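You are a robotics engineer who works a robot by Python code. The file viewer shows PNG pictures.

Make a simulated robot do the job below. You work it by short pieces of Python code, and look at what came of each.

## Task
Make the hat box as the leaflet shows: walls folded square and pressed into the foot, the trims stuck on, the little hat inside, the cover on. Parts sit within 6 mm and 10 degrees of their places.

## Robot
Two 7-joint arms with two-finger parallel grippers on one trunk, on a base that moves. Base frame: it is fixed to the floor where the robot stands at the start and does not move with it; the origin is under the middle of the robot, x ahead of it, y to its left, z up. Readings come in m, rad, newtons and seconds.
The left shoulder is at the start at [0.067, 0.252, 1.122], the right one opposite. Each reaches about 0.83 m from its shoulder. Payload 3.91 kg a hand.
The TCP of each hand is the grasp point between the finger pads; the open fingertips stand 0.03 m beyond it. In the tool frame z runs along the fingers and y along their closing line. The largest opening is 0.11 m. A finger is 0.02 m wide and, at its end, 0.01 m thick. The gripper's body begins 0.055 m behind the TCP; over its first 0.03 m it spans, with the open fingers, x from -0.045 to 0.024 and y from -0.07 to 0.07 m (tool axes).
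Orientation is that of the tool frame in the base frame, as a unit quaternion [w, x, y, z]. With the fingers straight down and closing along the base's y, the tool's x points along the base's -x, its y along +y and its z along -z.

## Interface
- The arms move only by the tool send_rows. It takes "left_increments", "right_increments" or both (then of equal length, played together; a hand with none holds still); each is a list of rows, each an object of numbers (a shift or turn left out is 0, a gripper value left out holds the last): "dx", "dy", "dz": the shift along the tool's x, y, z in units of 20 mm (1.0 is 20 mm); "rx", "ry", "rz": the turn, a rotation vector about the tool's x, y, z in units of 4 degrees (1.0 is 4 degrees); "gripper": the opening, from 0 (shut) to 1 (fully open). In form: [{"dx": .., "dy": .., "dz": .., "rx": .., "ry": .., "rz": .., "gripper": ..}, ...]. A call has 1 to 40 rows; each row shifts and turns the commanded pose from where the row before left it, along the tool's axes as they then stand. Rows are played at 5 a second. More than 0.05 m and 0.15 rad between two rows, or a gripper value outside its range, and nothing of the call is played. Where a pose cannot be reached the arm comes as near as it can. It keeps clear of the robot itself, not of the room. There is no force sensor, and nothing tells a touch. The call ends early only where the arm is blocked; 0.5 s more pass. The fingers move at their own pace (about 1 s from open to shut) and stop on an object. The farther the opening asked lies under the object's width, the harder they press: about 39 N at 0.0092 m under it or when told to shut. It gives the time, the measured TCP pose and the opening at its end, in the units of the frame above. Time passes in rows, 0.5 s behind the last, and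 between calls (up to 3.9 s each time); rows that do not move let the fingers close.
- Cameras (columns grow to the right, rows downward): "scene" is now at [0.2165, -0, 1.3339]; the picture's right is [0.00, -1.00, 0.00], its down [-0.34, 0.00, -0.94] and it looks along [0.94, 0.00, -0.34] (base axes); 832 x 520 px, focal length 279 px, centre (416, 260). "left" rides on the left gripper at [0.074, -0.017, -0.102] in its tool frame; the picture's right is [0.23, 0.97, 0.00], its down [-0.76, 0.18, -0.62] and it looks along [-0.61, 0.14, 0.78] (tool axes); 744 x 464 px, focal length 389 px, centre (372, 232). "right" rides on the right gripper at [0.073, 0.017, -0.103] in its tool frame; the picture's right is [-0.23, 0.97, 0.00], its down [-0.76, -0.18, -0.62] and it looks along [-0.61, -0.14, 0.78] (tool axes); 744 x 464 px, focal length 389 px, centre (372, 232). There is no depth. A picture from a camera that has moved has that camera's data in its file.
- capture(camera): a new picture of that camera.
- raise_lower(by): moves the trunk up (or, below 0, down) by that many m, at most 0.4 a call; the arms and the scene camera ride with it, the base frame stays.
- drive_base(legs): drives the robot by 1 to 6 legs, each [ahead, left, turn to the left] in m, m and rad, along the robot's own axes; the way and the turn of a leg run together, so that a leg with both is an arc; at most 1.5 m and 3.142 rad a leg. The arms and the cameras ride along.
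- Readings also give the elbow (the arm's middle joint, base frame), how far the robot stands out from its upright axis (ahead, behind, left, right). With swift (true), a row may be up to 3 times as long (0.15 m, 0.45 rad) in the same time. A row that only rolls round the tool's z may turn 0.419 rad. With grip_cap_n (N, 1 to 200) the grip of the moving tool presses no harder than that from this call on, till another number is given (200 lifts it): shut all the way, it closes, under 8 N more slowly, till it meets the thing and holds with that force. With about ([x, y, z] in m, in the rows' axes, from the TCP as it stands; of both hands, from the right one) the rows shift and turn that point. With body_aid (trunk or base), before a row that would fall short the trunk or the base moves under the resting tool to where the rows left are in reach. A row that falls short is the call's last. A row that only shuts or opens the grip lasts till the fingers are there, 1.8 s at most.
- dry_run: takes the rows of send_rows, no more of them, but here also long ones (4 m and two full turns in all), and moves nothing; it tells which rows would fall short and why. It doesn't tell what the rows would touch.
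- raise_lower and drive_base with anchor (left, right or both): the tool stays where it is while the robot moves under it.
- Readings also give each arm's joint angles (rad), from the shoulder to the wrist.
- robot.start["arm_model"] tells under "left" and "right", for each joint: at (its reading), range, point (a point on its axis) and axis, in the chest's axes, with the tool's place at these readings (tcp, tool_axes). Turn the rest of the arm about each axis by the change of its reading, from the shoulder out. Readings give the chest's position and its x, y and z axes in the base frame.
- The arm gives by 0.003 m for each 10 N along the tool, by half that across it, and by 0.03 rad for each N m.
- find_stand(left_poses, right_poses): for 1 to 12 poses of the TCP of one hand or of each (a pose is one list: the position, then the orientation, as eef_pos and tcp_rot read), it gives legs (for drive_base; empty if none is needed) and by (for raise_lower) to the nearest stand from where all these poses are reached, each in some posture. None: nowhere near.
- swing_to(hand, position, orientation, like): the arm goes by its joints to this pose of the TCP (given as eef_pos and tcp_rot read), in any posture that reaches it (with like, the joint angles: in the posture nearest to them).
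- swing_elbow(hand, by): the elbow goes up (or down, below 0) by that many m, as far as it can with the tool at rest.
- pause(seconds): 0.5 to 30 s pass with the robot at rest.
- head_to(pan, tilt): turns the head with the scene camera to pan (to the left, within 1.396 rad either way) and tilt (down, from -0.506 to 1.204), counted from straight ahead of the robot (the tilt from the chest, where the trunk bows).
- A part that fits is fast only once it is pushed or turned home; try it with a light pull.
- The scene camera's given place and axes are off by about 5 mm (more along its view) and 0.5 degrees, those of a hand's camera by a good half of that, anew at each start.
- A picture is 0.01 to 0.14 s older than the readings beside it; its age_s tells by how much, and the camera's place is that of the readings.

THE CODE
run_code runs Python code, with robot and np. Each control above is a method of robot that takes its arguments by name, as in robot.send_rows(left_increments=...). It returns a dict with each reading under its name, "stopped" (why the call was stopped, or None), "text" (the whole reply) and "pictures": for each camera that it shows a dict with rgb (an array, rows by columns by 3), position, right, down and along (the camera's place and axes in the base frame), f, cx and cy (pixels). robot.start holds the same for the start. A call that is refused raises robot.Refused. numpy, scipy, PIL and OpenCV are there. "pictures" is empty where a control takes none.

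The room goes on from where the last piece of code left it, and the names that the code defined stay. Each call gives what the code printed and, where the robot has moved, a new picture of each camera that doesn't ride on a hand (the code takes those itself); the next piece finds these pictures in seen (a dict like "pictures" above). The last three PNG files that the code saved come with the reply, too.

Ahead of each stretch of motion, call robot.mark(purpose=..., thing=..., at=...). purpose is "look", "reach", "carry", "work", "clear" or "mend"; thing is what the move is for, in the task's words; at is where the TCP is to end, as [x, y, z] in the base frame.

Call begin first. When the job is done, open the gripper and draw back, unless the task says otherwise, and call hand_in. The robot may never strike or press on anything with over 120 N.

Request:
begin()

```text
The code runs in /workdir/runs/start0.
t: 0.0
left_eef_pos: [0.4093, 0.1376, 1.1557]
left_tcp_rot: [0.0, 0.0, 1.0, 0.0]
left_grip_width: 0.1098
left_joint angles: [2.421, 0.599, -1.302, 1.887, -1.117, 1.904, -1.733]
left_elbow: [0.3356, 0.4139, 1.2293]
right_eef_pos: [0.2661, -0.1371, 1.1555]
right_tcp_rot: [0.001, 0.0, 1.0, 0.0]
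right_grip_width: 0.1102
right_joint angles: [2.248, 0.496, -0.862, 2.288, -0.866, 2.011, -1.124]
right_elbow: [0.3633, -0.3882, 1.1986]
trunk travel left (down, up): [-0.386, 0.128]
robot x, y, heading: [0.0012, -0.0, -0.005]
stands out: [0.455, 0.296, 0.485, 0.466]
chest position: [0.0495, -0.0018, 1.1305]
chest axes: [[0.8823, 0.0, -0.4708], [0.0, 1.0, 0.0], [0.4708, 0.0, 0.8823]]
head pan, tilt: [0.0, 0.351]
at 0 s; pictures: scene
```

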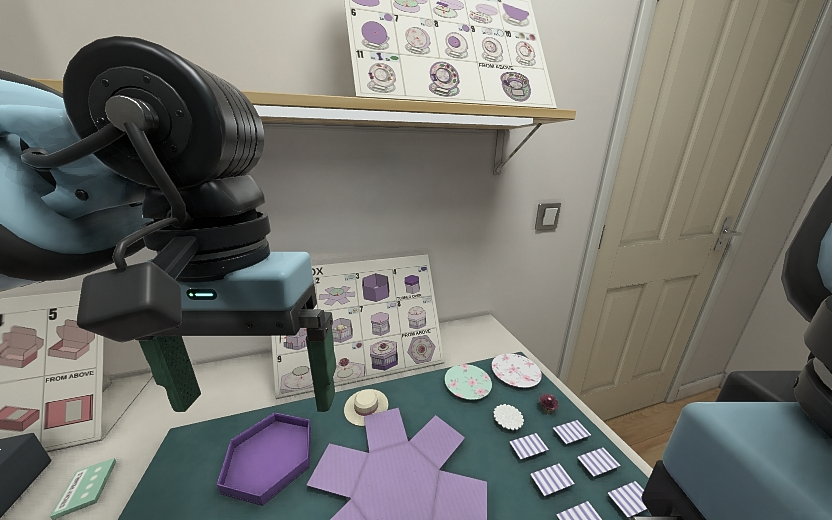

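```python
from PIL import Image
import json
print(robot.start.keys())
print({k:v for k,v in robot.start.items() if k not in('pictures','text')})
def save(p,name,scale=1):
    im=Image.fromarray(np.asarray(p['rgb']).astype(np.uint8))
    if scale!=1: im=im.resize((int(im.width*scale),int(im.height*scale)),Image.LANCZOS)
    im.save(name)
for c in ['left','right','scene']:
    r=robot.capture(camera=c)
    p=r['pictures'][c]
    print(c,{k:v for k,v in p.items() if k!='rgb'})
    save(p,c+'.png',2)
```

```text
dict_keys(['stopped', 'text', 't', 'left_eef_pos', 'left_tcp_rot', 'left_grip_width', 'left_joint angles', 'left_elbow', 'right_eef_pos', 'right_tcp_rot', 'right_grip_width', 'right_joint angles', 'right_elbow', 'trunk travel left (down, up)', 'robot x, y, heading', 'stands out', 'chest position', 'chest axes', 'head pan, tilt', 'pictures', 'arm_model'])
{'stopped': None, 't': 0.0, 'left_eef_pos': [0.4093, 0.1376, 1.1557], 'left_tcp_rot': [0.0, 0.0, 1.0, 0.0], 'left_grip_width': 0.1098, 'left_joint angles': [2.421, 0.599, -1.302, 1.887, -1.117, 1.904, -1.733], 'left_elbow': [0.3356, 0.4139, 1.2293], 'right_eef_pos': [0.2661, -0.1371, 1.1555], 'right_tcp_rot': [0.001, 0.0, 1.0, 0.0], 'right_grip_width': 0.1102, 'right_joint angles': [2.248, 0.496, -0.862, 2.288, -0.866, 2.011, -1.124], 'right_elbow': [0.3633, -0.3882, 1.1986], 'trunk travel left (down, up)': [-0.386, 0.128], 'robot x, y, heading': [0.0012, -0.0, -0.005], 'stands out': [0.455, 0.296, 0.485, 0.466], 'chest position': [0.0495, -0.0018, 1.1305], 'chest axes': [[0.8823, 0.0, -0.4708], [0.0, 1.0, 0.0], [0.4708, 0.0, 0.8823]], 'head pan, tilt': [0.0, 0.351], 'arm_model': {'left': {'at': [2.42095, 0.59882, -1.30114, 1.88688, -1.11753, 1.90468, -1.73346], 'range': [[-1.15192, 2.96706], [-0.40143, 2.56563], [-2.56563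, 2.56563], [0.03491, 2.51327], [-2.86234, 2.86234], [-2.00713, 2.00713], [-3.00197, 3.00197]], 'point': [[0.02, 0.182, 0.0], [0.02, 0.252, 0.0], [0.0744, 0.3083, 0.062], [0.2062, 0.4157, 0.2241], [0.2213, 0.3327, 0.2828], [0.2174, 0.138, 0.3584], [0.2433, 0.138, 0.3099]], 'axis': [[0.0, -1.0, 0.0], [-0.7514, 0.0, 0.6599], [-0.5451, -0.5636, -0.6207], [0.8233, -0.22, -0.5232], [0.0189, 0.932, -0.3621], [0.8705, 0.1627, 0.4644], [-0.4708, 0.0007, 0.8823]], 'slides': [False, False, False, False, False, False, False], 'tcp': [0.3068, 0.1379, 0.1908], 'tool_axes': [[-0.8823, -0.0009, -0.4708], [-0.0004, 1.0, -0.0011], [0.4708, -0.0007, -0.8823]]}, 'right': {'at': [2.24868, 0.49532, -0.86219, 2.2876, -0.86499, 2.00992, -1.12417], 'range': [[-1.15192, 2.96706], [-0.40143, 2.56563], [-2.56563, 2.56563], [0.03491, 2.51327], [-2.86234, 2.86234], [-2.00713, 2.00713], [-3.00197, 3.00197]], 'point': [[0.02, -0.182, 0.0], [0.02, -0.252, 0.0], [0.0884, -0.2995, 0.0551], [0.2443, -0.3902, 0.2056], [0.2036, -0.3075, 0.2513], [0.0896, -0.1371, 0.291], [0.1155, -0.1371, 0.2425]], 'axis': [[0.0, -1.0, 0.0], [0.6271, 0.0, -0.7789], [0.6853, -0.4754, 0.5517], [-0.7171, -0.5725, 0.3975], [-0.5459, 0.8159, 0.1903], [-0.7949, -0.4326, -0.4254], [0.4718, 0.0002, -0.8817]], 'slides': [False, False, False, False, False, False, False], 'tcp': [0.1792, -0.137, 0.1235], 'tool_axes': [[-0.8817, -0.0007, -0.4718], [-0.0008, 1.0, -0.0002], [0.4718, 0.0002, -0.8817]]}}}
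left {'position': array([0.3369, 0.1209, 1.2577]), 'right': array([-0.2272,  0.9738, -0.0013]), 'down': array([0.7608, 0.1783, 0.6239]), 'along': array([ 0.6078,  0.1407, -0.7816]), 'f': 389.1, 'cx': 372.0, 'cy': 232.0, 'age_s': 0.106}
right {'position': array([ 0.1906, -0.1192,  1.2578]), 'right': array([0.2288, 0.9735, 0.0019]), 'down': array([ 0.7602, -0.1799,  0.6242]), 'along': array([ 0.608 , -0.1414, -0.7813]), 'f': 389.1, 'cx': 372.0, 'cy': 232.0, 'age_s': 0.121}
scene {'position': array([ 0.2165, -0.    ,  1.3339]), 'right': array([ 0., -1.,  0.]), 'down': array([-0.3429,  0.    , -0.9394]), 'along': array([ 0.9394,  0.    , -0.3429]), 'f': 278.8, 'cx': 416.0, 'cy': 260.0, 'age_s': 0.097}
at 0 s; pictures: left.png, right.png, scene.png
```

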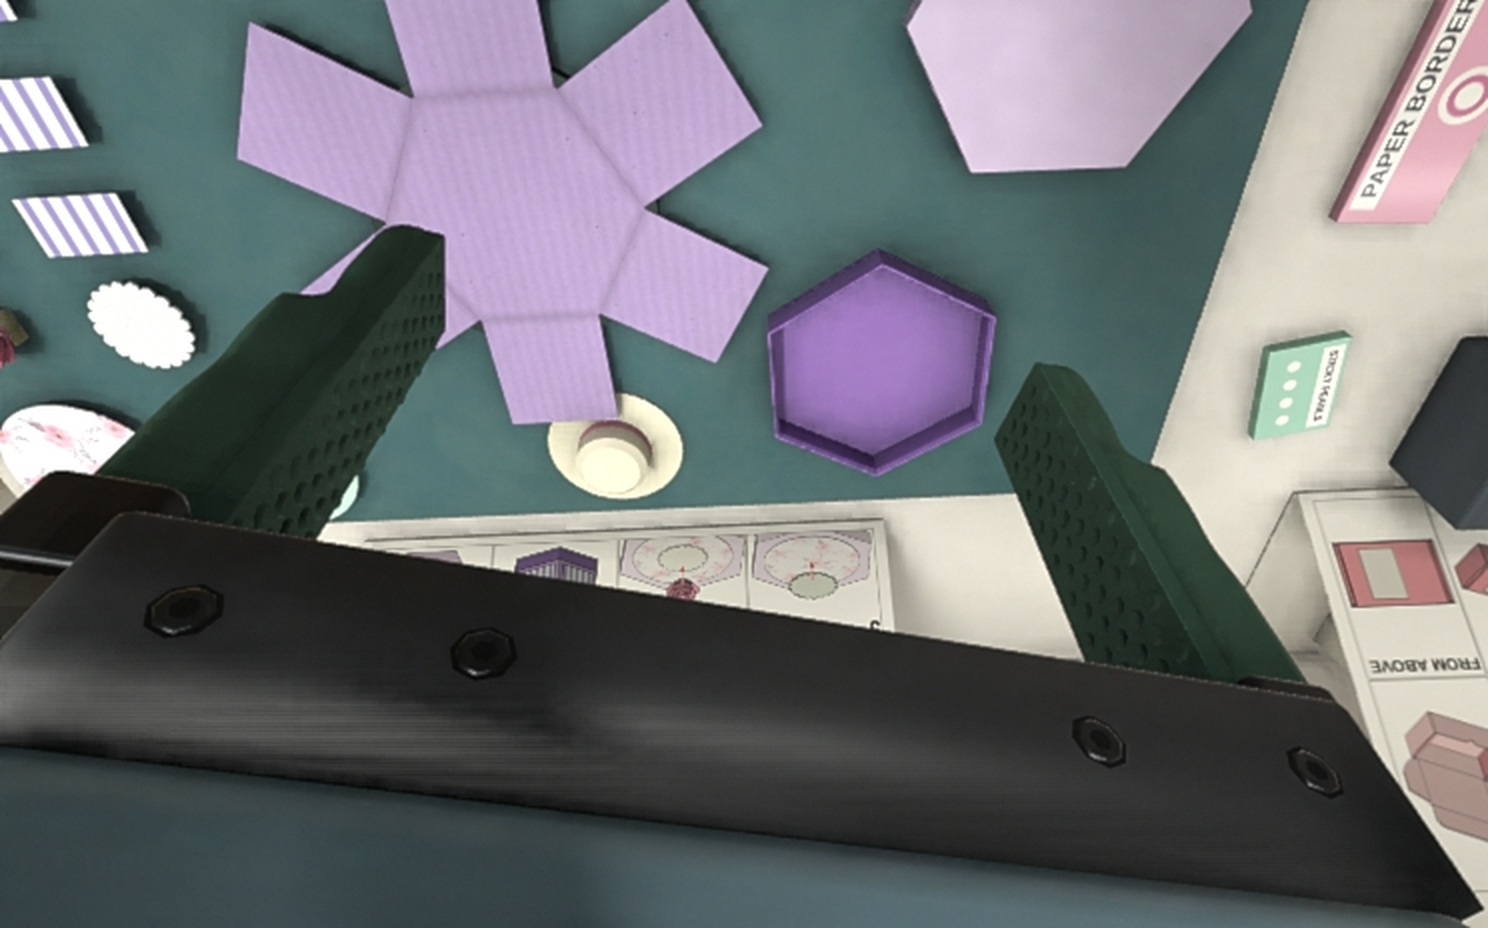

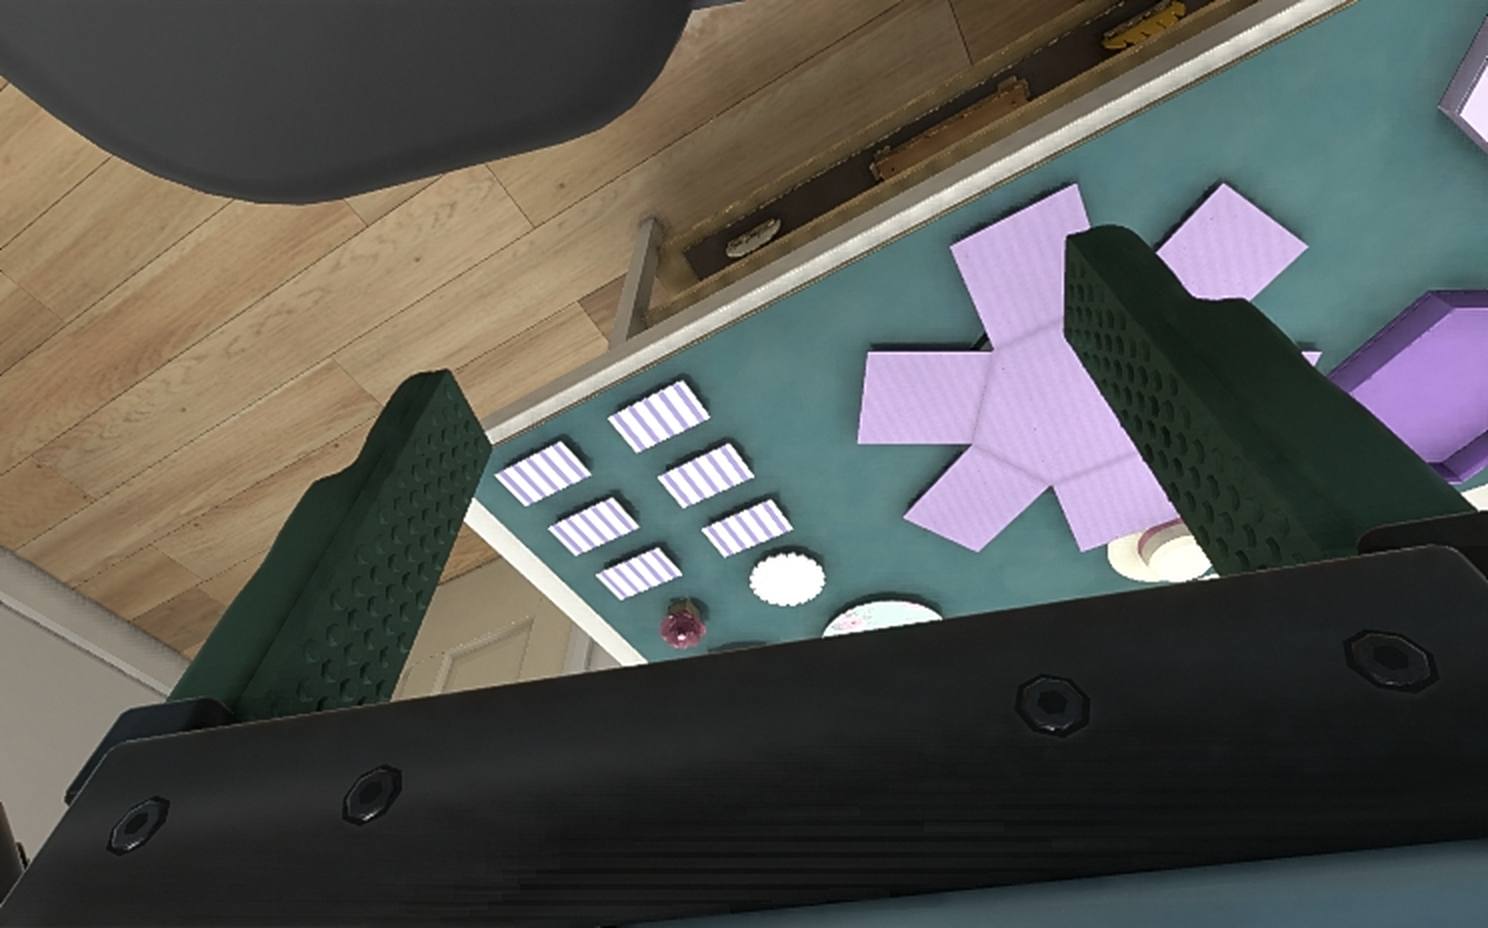

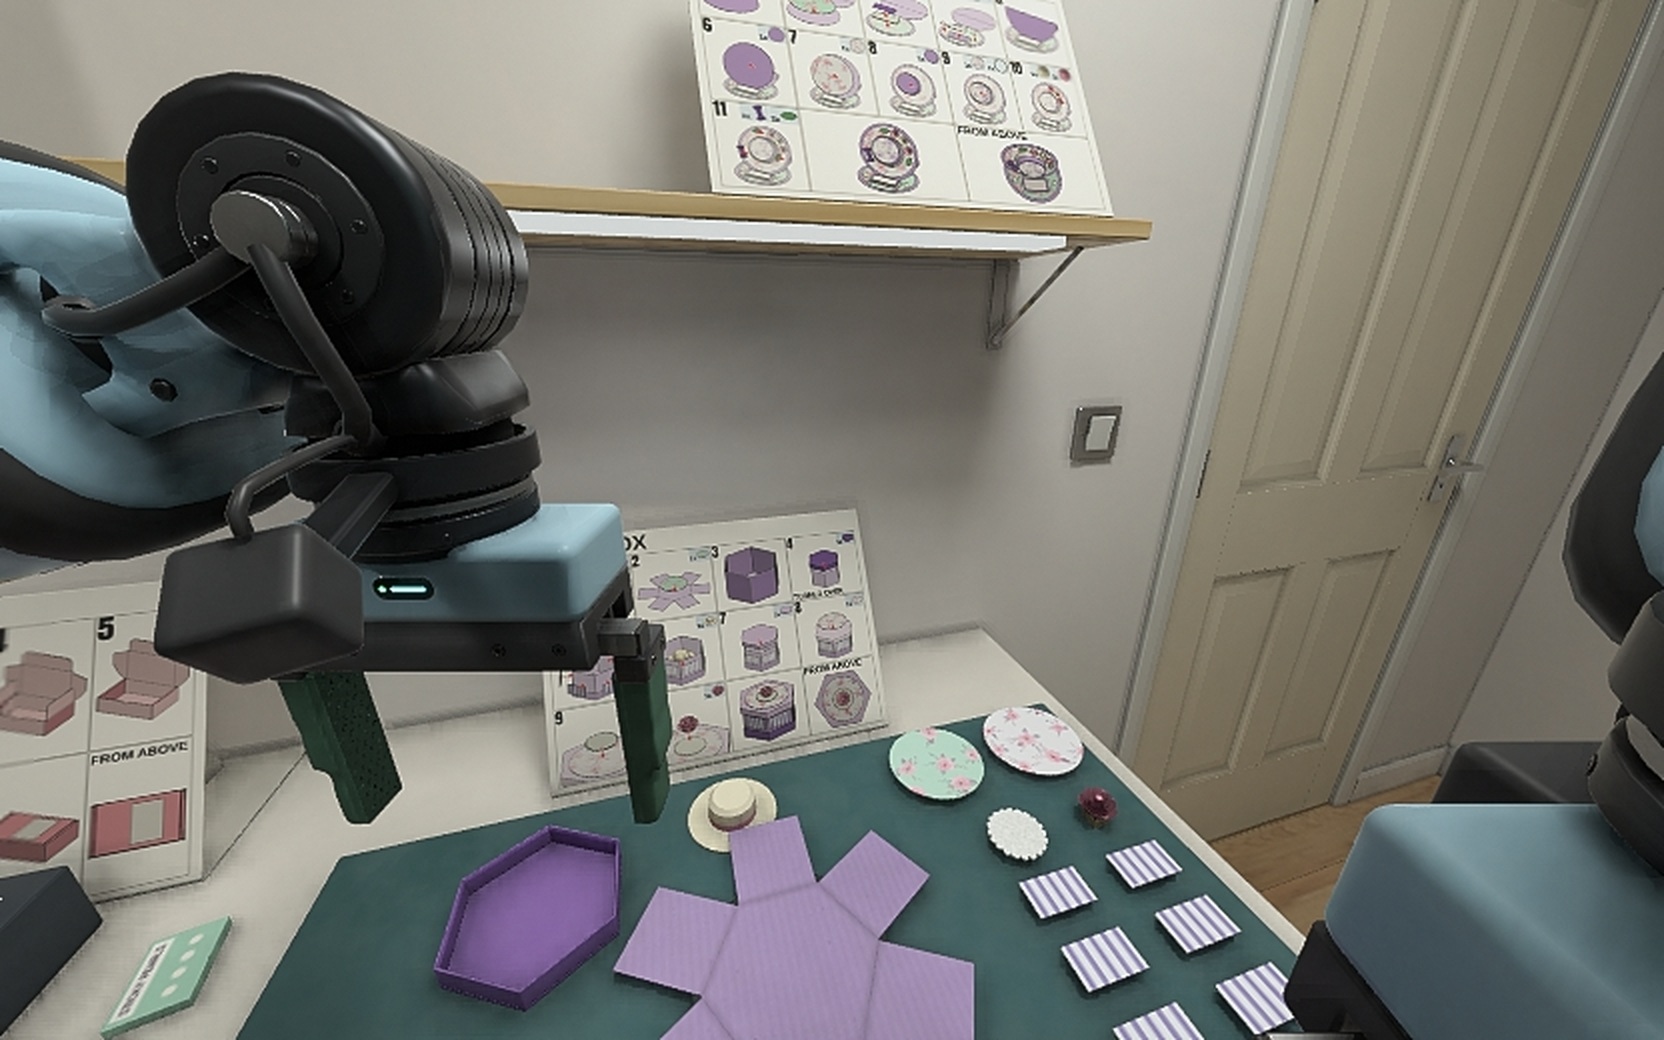

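```python
P={}
for c in ['left','right','scene']:
    P[c+'0']=robot.capture(camera=c)['pictures'][c]
def crop(p,box,name,s=4):
    im=Image.fromarray(np.asarray(p['rgb']).astype(np.uint8)).crop(box)
    im=im.resize((int(im.width*s),int(im.height*s)),Image.BICUBIC); im.save(name)
crop(P['scene0'],(260,245,460,405),'leaf.png',7)
robot.mark(purpose='look',thing='the parts on the mat',at=[0.4093, 0.1376, 1.1557])
r=robot.head_to(pan=0.0,tilt=0.9)
P['scene1']=robot.capture(camera='scene')['pictures']['scene']
save(P['scene1'],'scene.png',2)
print({k:v for k,v in P['scene1'].items() if k!='rgb'})
```

```text
{'position': array([ 0.2149, -0.    ,  1.3229]), 'right': array([ 0., -1.,  0.]), 'down': array([-0.4488,  0.    , -0.8936]), 'along': array([ 0.8936,  0.    , -0.4488]), 'f': 278.8, 'cx': 416.0, 'cy': 260.0, 'age_s': 0.108}
at 1 s; pictures: scene, leaf.png, scene.png
```

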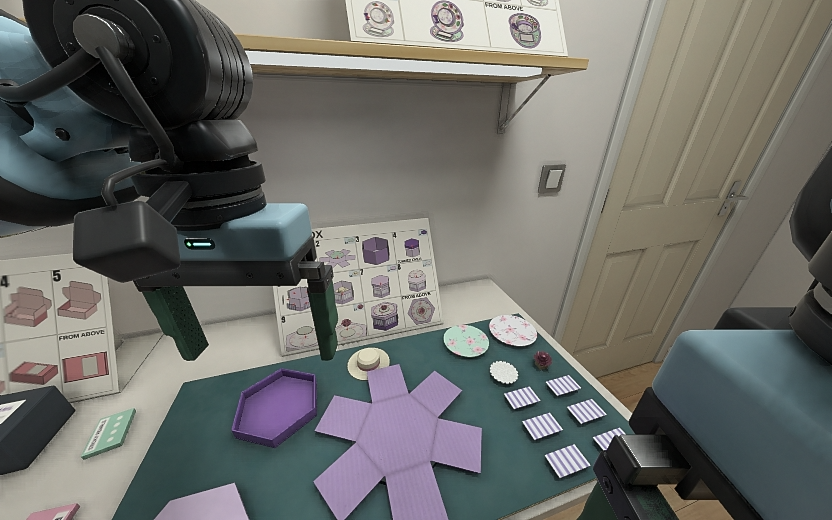

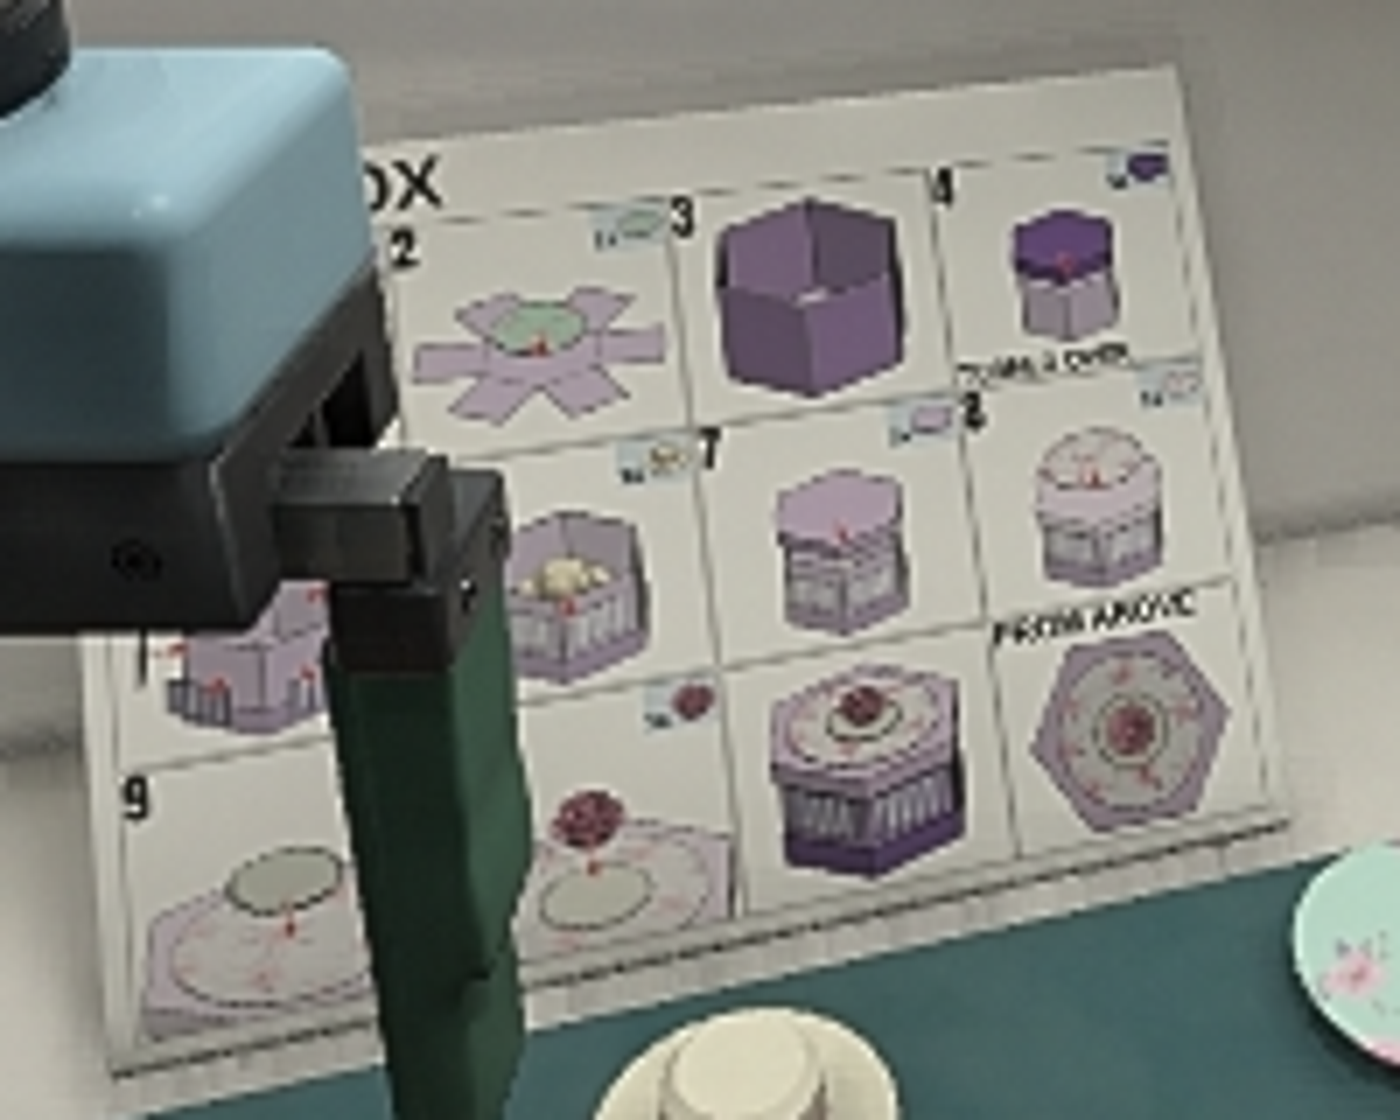

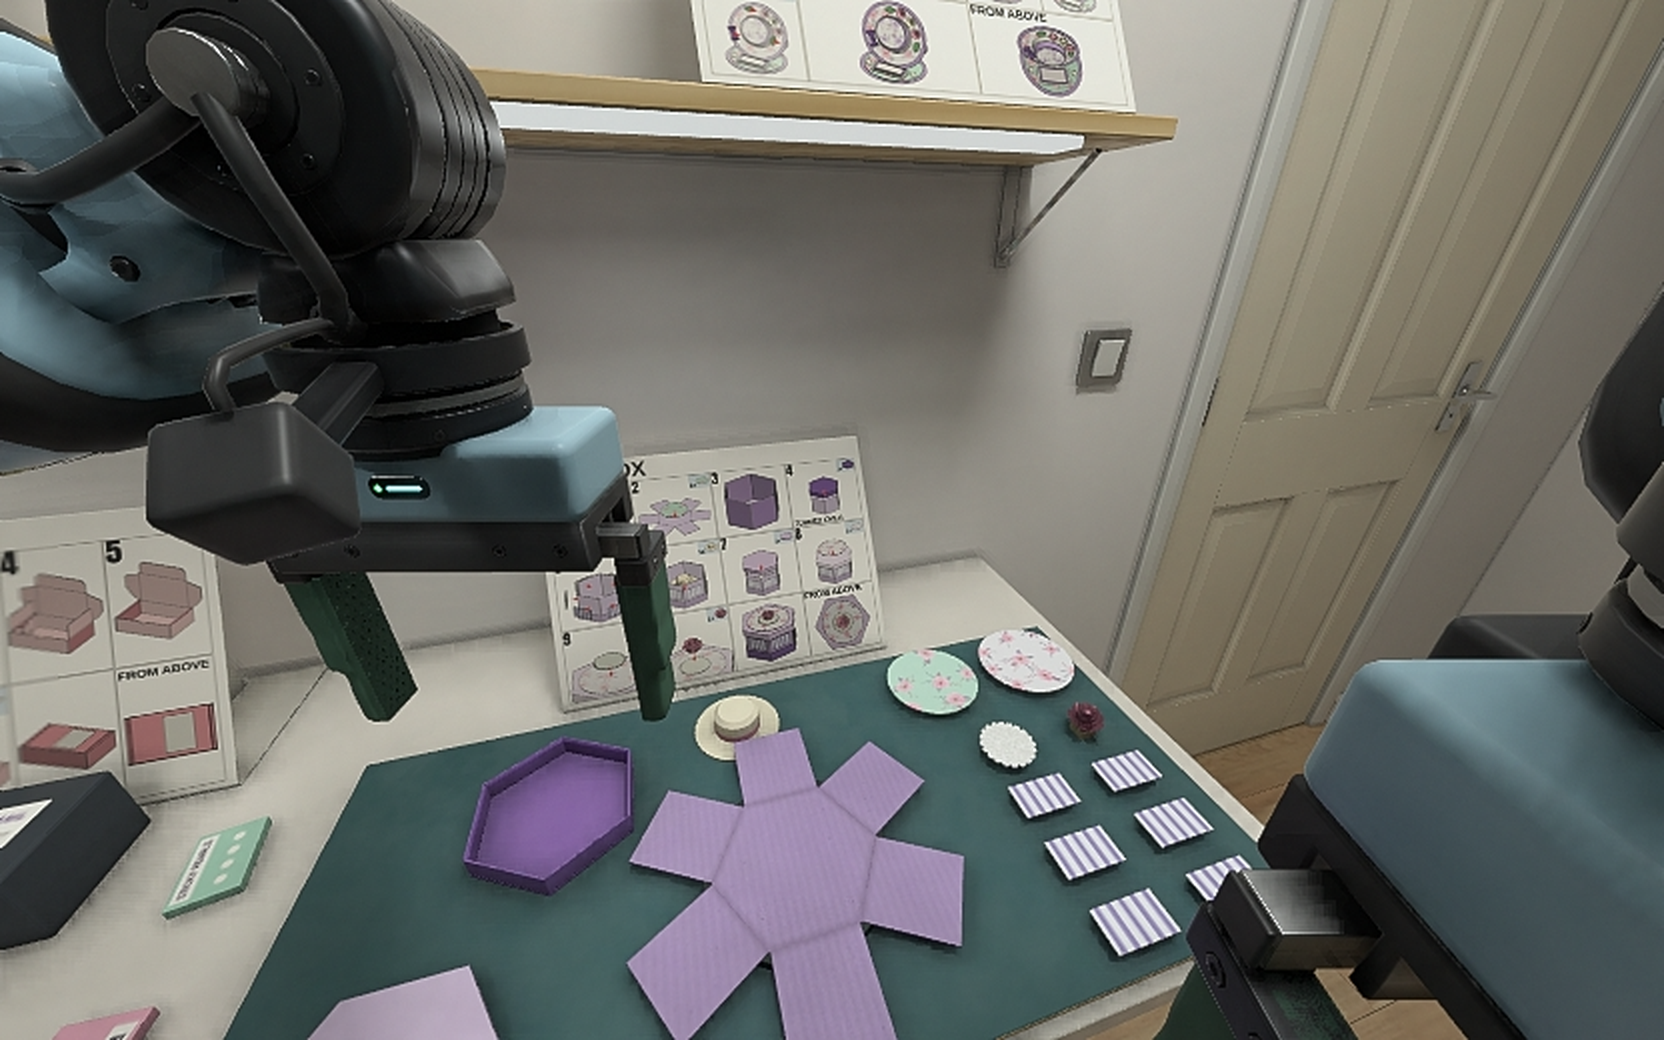

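```python
print(r['text'])
r2=robot.capture(camera='scene'); print(r2['text'])
p=r2['pictures']['scene'];print({k:v for k,v in p.items() if k!='rgb'})
```

```text
t: 1.1
left_eef_pos: [0.4093, 0.1376, 1.1558]
left_tcp_rot: [0.0, 0.0, 1.0, 0.0]
left_grip_width: 0.1098
left_joint angles: [2.421, 0.599, -1.302, 1.887, -1.117, 1.904, -1.733]
left_elbow: [0.3356, 0.4139, 1.2293]
right_eef_pos: [0.2661, -0.1371, 1.1555]
right_tcp_rot: [0.001, 0.0, 1.0, 0.0]
right_grip_width: 0.1102
right_joint angles: [2.248, 0.496, -0.862, 2.288, -0.866, 2.011, -1.124]
right_elbow: [0.3633, -0.3882, 1.1986]
trunk travel left (down, up): [-0.386, 0.128]
robot x, y, heading: [0.0012, -0.0, -0.005]
stands out: [0.455, 0.296, 0.485, 0.466]
chest position: [0.0495, -0.0018, 1.1305]
chest axes: [[0.8823, 0.0, -0.4708], [0.0, 1.0, 0.0], [0.4708, 0.0, 0.8823]]
head pan, tilt: [0.0, 0.466]
cut short: leg 1
taken
{'position': array([ 0.2149, -0.    ,  1.3229]), 'right': array([ 0., -1.,  0.]), 'down': array([-0.4488,  0.    , -0.8936]), 'along': array([ 0.8936,  0.    , -0.4488]), 'f': 278.8, 'cx': 416.0, 'cy': 260.0, 'age_s': 0.108}
at 1 s; pictures: none, as the robot has not moved
```

```python
from scipy.spatial.transform import Rotation as Rot
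import cv2, pickle
def ray(p,u,v):
    d=np.array(p['along'])+np.array(p['right'])*(u-p['cx'])/p['f']+np.array(p['down'])*(v-p['cy'])/p['f']
    return np.array(p['position'],float),d/np.linalg.norm(d)
def onz(p,u,v,z):
    o,d=ray(p,u,v); return o+d*(z-o[2])/d[2]
def tri(*obs):
    A=np.zeros((3,3));b=np.zeros(3);rs=[]
    for p,u,v in obs:
        o,d=ray(p,u,v);M=np.eye(3)-np.outer(d,d);A+=M;b+=M@o;rs.append((o,M))
    x=np.linalg.solve(A,b)
    return x,[round(float(np.linalg.norm(M@(x-o)))*1000,1) for o,M in rs]
def proj(p,X):
    d=np.asarray(X,float)-np.array(p['position'])
    z=d@np.array(p['along'])
    return np.stack([p['cx']+p['f']*(d@np.array(p['right']))/z,p['cy']+p['f']*(d@np.array(p['down']))/z],-1)
np.set_printoptions(precision=4,suppress=True,linewidth=150)
S=P['scene1'];L=P['left0'];R_=P['right0']
def t2(*obs):
    return tri(*[(p,u/2-0.25,v/2-0.25) for p,u,v in obs])
print('doily',t2((S,1008,745),(L,141,325),(R_,787,578)))
print('panel',t2((S,1044,796),(L,81,225),(R_,747,527)))
print('petal corner',t2((S,963,855),(L,238,158),(R_,858,443)))
print('petal corner',t2((S,961,946),(L,250,22),(R_,868,351)))
print('hex corner',t2((S,861,922),(L,413,97),(R_,993,350)))
print('hex corner',t2((S,876,836),(L,386,221),(R_,973,444)))
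print('petal corner',t2((S,627,964),(L,762,125),(R_,1308,246)))
print('mat corner',t2((S,366,767),(L,1152,485)))
print('foot top',t2((S,548,879),(L,880,250)))
print('foot top',t2((S,464,862),(L,996,318)))
print('leaf bl',t2((S,564,712),(L,885,520)))
print('cover',t2((S,470,966),(L,971,172)))
print('cover',t2((S,341,1000),(L,1127,167)))
```

```text
doily (array([ 0.6503, -0.1918,  0.8263]), [2.1, 0.3, 1.8])
panel (array([ 0.5896, -0.2109,  0.8243]), [1.7, 0.2, 1.7])
petal corner (array([ 0.5294, -0.1171,  0.8243]), [1.8, 0.2, 1.8])
petal corner (array([ 0.4583, -0.1008,  0.8228]), [1.2, 1.0, 1.8])
hex corner (array([ 0.4747, -0.0228,  0.8248]), [0.6, 1.2, 1.7])
hex corner (array([ 0.5456, -0.0394,  0.8276]), [1.4, 0.3, 1.5])
petal corner (array([0.4452, 0.1571, 0.8269]), [0.9, 2.8, 1.9])
mat corner (array([0.6184, 0.4845, 0.8335]), [0.7, 0.7])
foot top (array([0.4841, 0.2275, 0.8671]), [0.4, 0.4])
foot top (array([0.5167, 0.3186, 0.84  ]), [2.6, 2.6])
leaf bl (array([0.6884, 0.3078, 0.8397]), [0.6, 0.6])
cover (array([0.4419, 0.2719, 0.8332]), [2.5, 2.5])
cover (array([0.421 , 0.3532, 0.8318]), [2.6, 2.6])
at 1 s; pictures: none, as the robot has not moved
```

```python
def q2R(q): return Rot.from_quat([q[1],q[2],q[3],q[0]]).as_matrix()
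def R2q(R):
    q=Rot.from_matrix(R).as_quat(); return [float(q[3]),float(q[0]),float(q[1]),float(q[2])]
def Rz(a): return Rot.from_euler('z',a,degrees=True).as_matrix()
def Ry(a): return Rot.from_euler('y',a,degrees=True).as_matrix()
def Rx(a): return Rot.from_euler('x',a,degrees=True).as_matrix()
RD=np.array([[-1.,0,0],[0,1,0],[0,0,-1]])
def ori(yaw=0,pitch=0,roll=0):
    # fingers down, pitched forward (towards heading yaw) by pitch, roll about heading axis
    return Rz(yaw)@Rx(roll)@Ry(-pitch)@RD
for n,(u,v) in dict(bl=(564,712),br=(887,645),matc1=(366,767),matc2=(1037,626),tablec=(980,556),matfront=(1000,1040),matfront2=(1190,962),hat=(737,728),green=(932,683),pink=(1026,661),rose=(1085,735)).items():
    print(n,onz(S,u/2,v/2,0.822))
print(ori(0,30))
S0=P['scene0']
print(tri((S0,575,112),(S,588,59)))
print(tri((S0,429,255),(S,428.5,218)))
print([a for a in dir(robot) if not a.startswith('_')])
import time
```

```text
bl [0.7043 0.3182 0.822 ]
br [ 0.8268 -0.0761  0.822 ]
matc1 [0.6269 0.4956 0.822 ]
matc2 [ 0.8693 -0.2977  0.822 ]
tablec [ 1.07   -0.2625  0.822 ]
matfront [ 0.4005 -0.1177  0.822 ]
matfront2 [ 0.4477 -0.2779  0.822 ]
hat [0.68   0.1091 0.822 ]
green [ 0.7528 -0.1265  0.822 ]
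pink [ 0.794  -0.2583  0.822 ]
rose [ 0.6698 -0.2865  0.822 ]
[[-0.866  0.     0.5  ]
 [ 0.     1.     0.   ]
 [-0.5    0.    -0.866]]
(array([ 0.7124, -0.2522,  1.4028]), [0.0, 0.0])
(array([ 0.8445, -0.0302,  1.1172]), [0.8, 0.8])
['Refused', 'start']
at 1 s; pictures: none, as the robot has not moved
```

```python
lib=r'''
import numpy as np
from scipy.spatial.transform import Rotation as Rot
def slerp(Ra,Rb,t):
    return Ra@Rot.from_rotvec(Rot.from_matrix(Ra.T@Rb).as_rotvec()*t).as_matrix()
def angd(Ra,Rb): return float(np.linalg.norm(Rot.from_matrix(Ra.T@Rb).as_rotvec()))
def W(p,R=None,g=None,v=None,b=0.03,w=None):
    return dict(p=None if p is None else np.array(p,float),R=R,g=g,v=v,b=b,w=w)
def plan(start,wps,v=0.2,w=0.65,acc=2.2):
    """start=(p,R,g); returns list of (p,R,g) at 5 Hz, corners blended"""
    pts=[dict(p=np.array(start[0],float),R=start[1],g=start[2],b=0)]
    for q in wps:
        q=dict(q)
        for k in 'pRg':
            if q[k] is None: q[k]=pts[-1][k]
        q['v']=q['v'] or v; q['w']=q['w'] or w
        pts.append(q)
    def mix(a,b,t): return dict(p=a['p']+(b['p']-a['p'])*t,R=slerp(a['R'],b['R'],t),g=a['g']+(b['g']-a['g'])*t)
    n=len(pts); Ls=[np.linalg.norm(pts[i+1]['p']-pts[i]['p']) for i in range(n-1)]
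    fin=[0]*n;fout=[0]*n
    for i in range(1,n-1):
        b=pts[i]['b']
        if b>0:
            fin[i]=min(0.45,b/max(Ls[i-1],1e-6)); fout[i]=min(0.45,b/max(Ls[i],1e-6))
    D=[(pts[0],pts[1]['v'],pts[1]['w'])]
    for i in range(n-1):
        a,b=pts[i],pts[i+1]
        for t in np.linspace(fout[i],1-fin[i+1],41)[1:]: D.append((mix(a,b,t),b['v'],b['w']))
        if i+1<n-1 and fin[i+1]>0:
            c=pts[i+2];A=mix(a,b,1-fin[i+1]);C=mix(b,c,fout[i+1])
            for t in np.linspace(0,1,21)[1:]:
                D.append((mix(mix(A,b,t),mix(b,C,t),t),1/((1-t)/b['v']+t/c['v']),min(b['w'],c['w'])))
    T=[0]
    for i in range(1,len(D)):
        a,b=D[i-1][0],D[i][0]
        T.append(T[-1]+max(np.linalg.norm(b['p']-a['p'])/D[i][1],angd(a['R'],b['R'])/D[i][2],abs(b['g']-a['g'])/2.0,1e-7))
    T=np.array(T);tot=T[-1]
    ta=min(1/acc,tot) 
    N=max(1,int(np.ceil((tot+ta)/0.2)))
    tt=np.linspace(0,1,2001);fr=min(0.5,ta/(tot+ta))
    vel=np.minimum(1,np.minimum(tt,1-tt)/fr+0.08);s=np.concatenate([[0],np.cumsum(vel[1:]+vel[:-1])]);s=s/s[-1]*tot
    out=[]
    for k in range(1,N+1):
        x=np.interp(k/N,tt,s);j=min(len(D)-1,max(1,int(np.searchsorted(T,x))))
        m=mix(D[j-1][0],D[j][0],float(np.clip((x-T[j-1])/(T[j]-T[j-1]),0,1)))
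        out.append((m['p'],m['R'],m['g']))
    return out
def torows(start,traj):
    p,R,g=start;rows=[]
    for p2,R2,g2 in traj:
        d=R.T@(p2-p)/0.02; r=np.degrees(Rot.from_matrix(R.T@R2).as_rotvec())/4
        row=dict(dx=float(d[0]),dy=float(d[1]),dz=float(d[2]),rx=float(r[0]),ry=float(r[1]),rz=float(r[2]))
        if abs(g2-g)>1e-9: row['gripper']=float(np.clip(g2,0,1))
        rows.append(row);p,R,g=p2,R2,g2
    return rows
'''
open('lib.py','w').write(lib); exec(lib)
last=robot.start
cmd={h:(np.array(last[h+'_eef_pos']),q2R(last[h+'_tcp_rot']),1.0) for h in('left','right')}
def meas(h): return np.array(last[h+'_eef_pos']),q2R(last[h+'_tcp_rot'])
def report(hs=('left','right')):
    for h in hs:
        p,R=meas(h)
        print(h,'p',p,'err mm',np.round((p-cmd[h][0])*1000,1),'rot err deg',np.round(np.degrees(Rot.from_matrix(R@cmd[h][1].T).as_rotvec()),2),'grip',last[h+'_grip_width'],'\n   q',last[h+'_joint angles'],'elbow',last[h+'_elbow'])
    print('t',last['t'],'stopped',last['stopped'],'chest',last['chest position'],last['chest axes'][0])
def play(tr,dry=False,quiet=False,**kw):
    global last
    n=max(len(t) for t in tr.values())
    tr={h:list(t)+[t[-1]]*(n-len(t)) for h,t in tr.items()}
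    rows={h:torows(cmd[h],t) for h,t in tr.items()}
    if dry:
        if n>40:
            idx=np.unique(np.linspace(0,n-1,40).round().astype(int))
            rows={h:torows(cmd[h],[t[i] for i in idx]) for h,t in tr.items()}
        r=robot.dry_run(**{h+'_increments':rw for h,rw in rows.items()}); print(n,'rows; dry:',r['text']); return r
    for i in range(0,n,40):
        r=robot.send_rows(**{h+'_increments':rw[i:i+40] for h,rw in rows.items()},**kw); last=r
        for h in tr: cmd[h]=tr[h][min(n,i+40)-1]
        extra=[l for l in r['text'].split('\n') if not any(l.startswith(s) for s in('t:','left_','right_','trunk travel','robot x','stands out','chest ','head pan'))]
        if extra: print('NOTE',extra)
        if r['stopped']:
            print('STOPPED',r['stopped']); break
    if not quiet: report(list(tr))
    return r
def go(h,wps,dry=False,v=0.2,w=0.65,quiet=False,**kw):
    return play({h:plan(cmd[h],wps,v,w)},dry=dry,quiet=quiet,**kw)
def shot(c,name=None,s=2,file=None):
    p=robot.capture(camera=c)['pictures'][c]
    if name: P[name]=p
    if s: save(p,file or (c+'.png'),s)
    return p
CAM={'left':np.array([0.074,-0.017,-0.102]),'right':np.array([0.073,0.017,-0.103])}
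Rl=ori(8,38)
pl=np.array([0.48,0.05,1.15])-Rl@CAM['left']
print(pl)
go('left',[W(pl,Rl)],dry=True)
```

```text
[0.5976 0.0837 1.1152]
8 rows; dry: every row is in reach
at 1 s; pictures: scene
```

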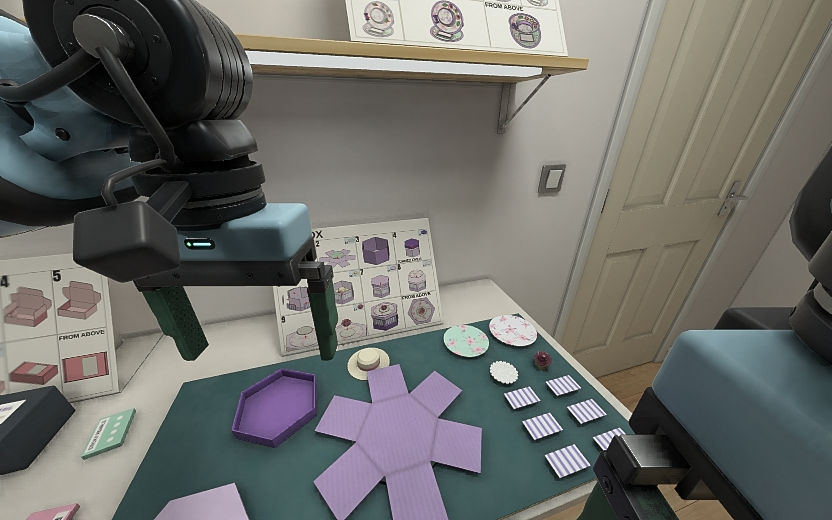

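```python
def camrel(p,h,pos,R):
    return dict(t=R.T@(p['position']-pos),right=R.T@p['right'],down=R.T@p['down'],along=R.T@p['along'])
CR={h:camrel(P[h+'0'],h,np.array(robot.start[h+'_eef_pos']),q2R(robot.start[h+'_tcp_rot'])) for h in('left','right')}
def vcam(h,pos,R):
    c=CR[h]; return dict(position=pos+R@c['t'],right=R@c['right'],down=R@c['down'],along=R@c['along'],f=389.1,cx=372,cy=232)
mask=np.zeros((464,744),np.uint8)
for poly in ([(100,470),(275,295),(330,290),(395,226),(445,235),(445,340),(320,540)],[(1035,365),(1075,370),(1165,470),(1300,680),(1085,665),(995,440)],[(0,500),(60,470),(180,490),(320,540),(1330,690),(1488,900),(1488,928),(0,928)]):
    cv2.fillPoly(mask,[(np.array(poly)/2).astype(np.int32)],1)
bl=np.array([0.7043,0.3182,0.825]);br=np.array([0.8268,-0.0761,0.825])
nrm=np.array([0.955,0.297,0])
o,d=ray(S,428.5,218); 
# top right corner lies in the vertical plane through br along the normal
e=(br-bl)/np.linalg.norm(br-bl); tr_=o+d*((br-o)@e)/(d@e); print(tr_, np.linalg.norm(tr_-br))
up=tr_-br
G=np.array([bl+(br-bl)*a+up*b for a in np.linspace(.03,.97,20) for b in np.linspace(.03,.88,14)])
res=[]
for yaw in range(-10,40,5):
  for pitch in range(20,60,4):
    R=ori(yaw,pitch)
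    for x in np.arange(.5,.68,.02):
      for y in np.arange(0.0,.24,.03):
        for z in np.arange(.96,1.16,.03):
            c=vcam('left',np.array([x,y,z]),R);uv=proj(c,G)
            ok=(uv[:,0]>0)&(uv[:,0]<743)&(uv[:,1]>0)&(uv[:,1]<463)
            vis=ok.copy();vis[ok]=mask[uv[ok,1].astype(int),uv[ok,0].astype(int)]==0
            area=cv2.contourArea(uv[[0,13,-1,-14]].astype(np.float32))
            res.append((vis.mean(),area**.5,yaw,pitch,x,y,z))
res=np.array(res)
for th in(.99,.95,.9,.85):
    q=res[res[:,0]>th]; print(th,q[np.argsort(-q[:,1])[:4]])
```

```text
[ 0.9599 -0.0347  1.0794] 0.2900658922551193
0.99 []
0.95 [[  0.9571 289.3488   0.      36.       0.58     0.03     1.14  ]
 [  0.9571 288.746   -5.      44.       0.54     0.03     1.11  ]
 [  0.9536 285.4133   0.      44.       0.54     0.12     1.08  ]
 [  0.9536 282.8482  -5.      36.       0.56     0.06     1.14  ]]
0.9 [[  0.9107 381.0296   0.      36.       0.66     0.06     1.05  ]
 [  0.9071 377.5189   0.      28.       0.68     0.06     1.08  ]
 [  0.9107 375.4288 -10.      52.       0.62     0.12     0.99  ]
 [  0.9107 374.6051   0.      44.       0.64     0.06     1.02  ]]
0.85 [[  0.8536 399.6413 -10.      28.       0.68     0.09     1.08  ]
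 [  0.8679 399.0982 -10.      44.       0.64     0.09     1.02  ]
 [  0.8679 398.161    0.      32.       0.68     0.06     1.05  ]
 [  0.8607 393.93    -5.      36.       0.66     0.06     1.05  ]]
at 1 s; pictures: none, as the robot has not moved
```

```python
pl=np.array([0.66,0.06,1.05]);Rl=ori(0,36)
robot.mark(purpose='look',thing='the leaflet',at=pl.tolist())
go('left',[W(pl,Rl)])
p=shot('left','leaf1',0)
im=Image.fromarray(p['rgb']).rotate(180).resize((744*2,464*2),Image.LANCZOS);im.save('leaf.png')
```

```text
NOTE ["left joints allow a turn about the tool's z of: [1.047, -5.411]"]
left p [0.6593 0.0609 1.0505] err mm [-0.7  0.9  0.5] rot err deg [-0.07  0.25  0.22] grip 0.1098 
   q [2.278, 0.302, -1.644, 1.419, -1.936, 1.328, -1.963] elbow [0.3871, 0.3197, 1.1908]
t 3.5 stopped None chest [0.0494, -0.0018, 1.1309] [0.8826, 0.0, -0.4702]
at 3 s; pictures: scene, leaf.png
```

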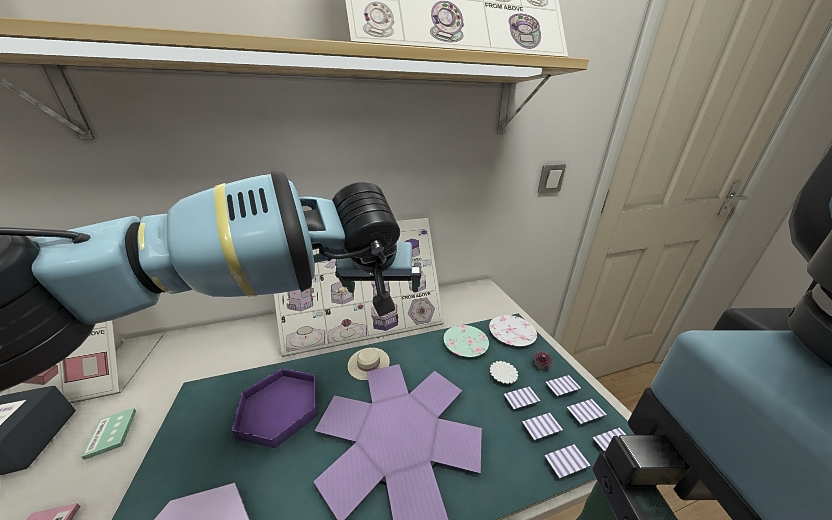

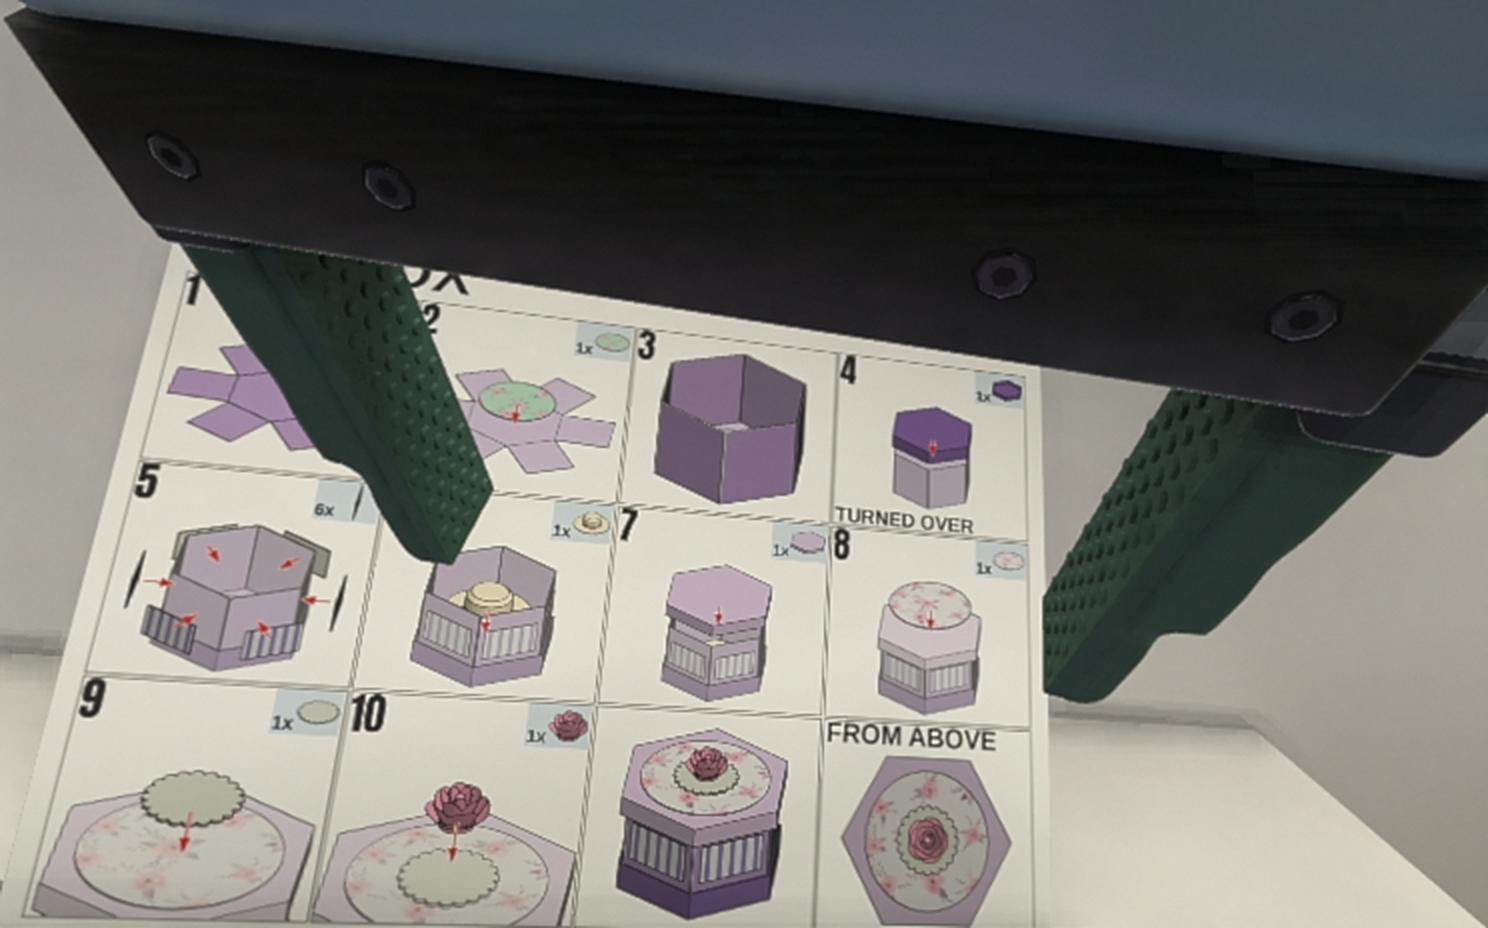

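```python
p=P['leaf1']
img=np.ascontiguousarray(p['rgb'][::-1,::-1])
# grid corners in the 2x rotated picture
src=np.float32([[140,462],[1027,541],[1030,729],[86,675]])/2
cw=700;ch=640
dst=np.float32([[0,ch],[4*cw,ch],[4*cw,2*ch],[0,2*ch]])
H=cv2.getPerspectiveTransform(src,dst)
rect=cv2.warpPerspective(img,H,(4*cw,3*ch),flags=cv2.INTER_CUBIC)
Image.fromarray(rect[ch:2*ch,0:2*cw]).save('a.png')
Image.fromarray(rect[2*ch:3*ch,2*cw:4*cw]).save('b.png')
Image.fromarray(rect[0:2*ch,2*cw:4*cw]).save('c.png')
```

```text
at 3 s; pictures: a.png, b.png, c.png
```

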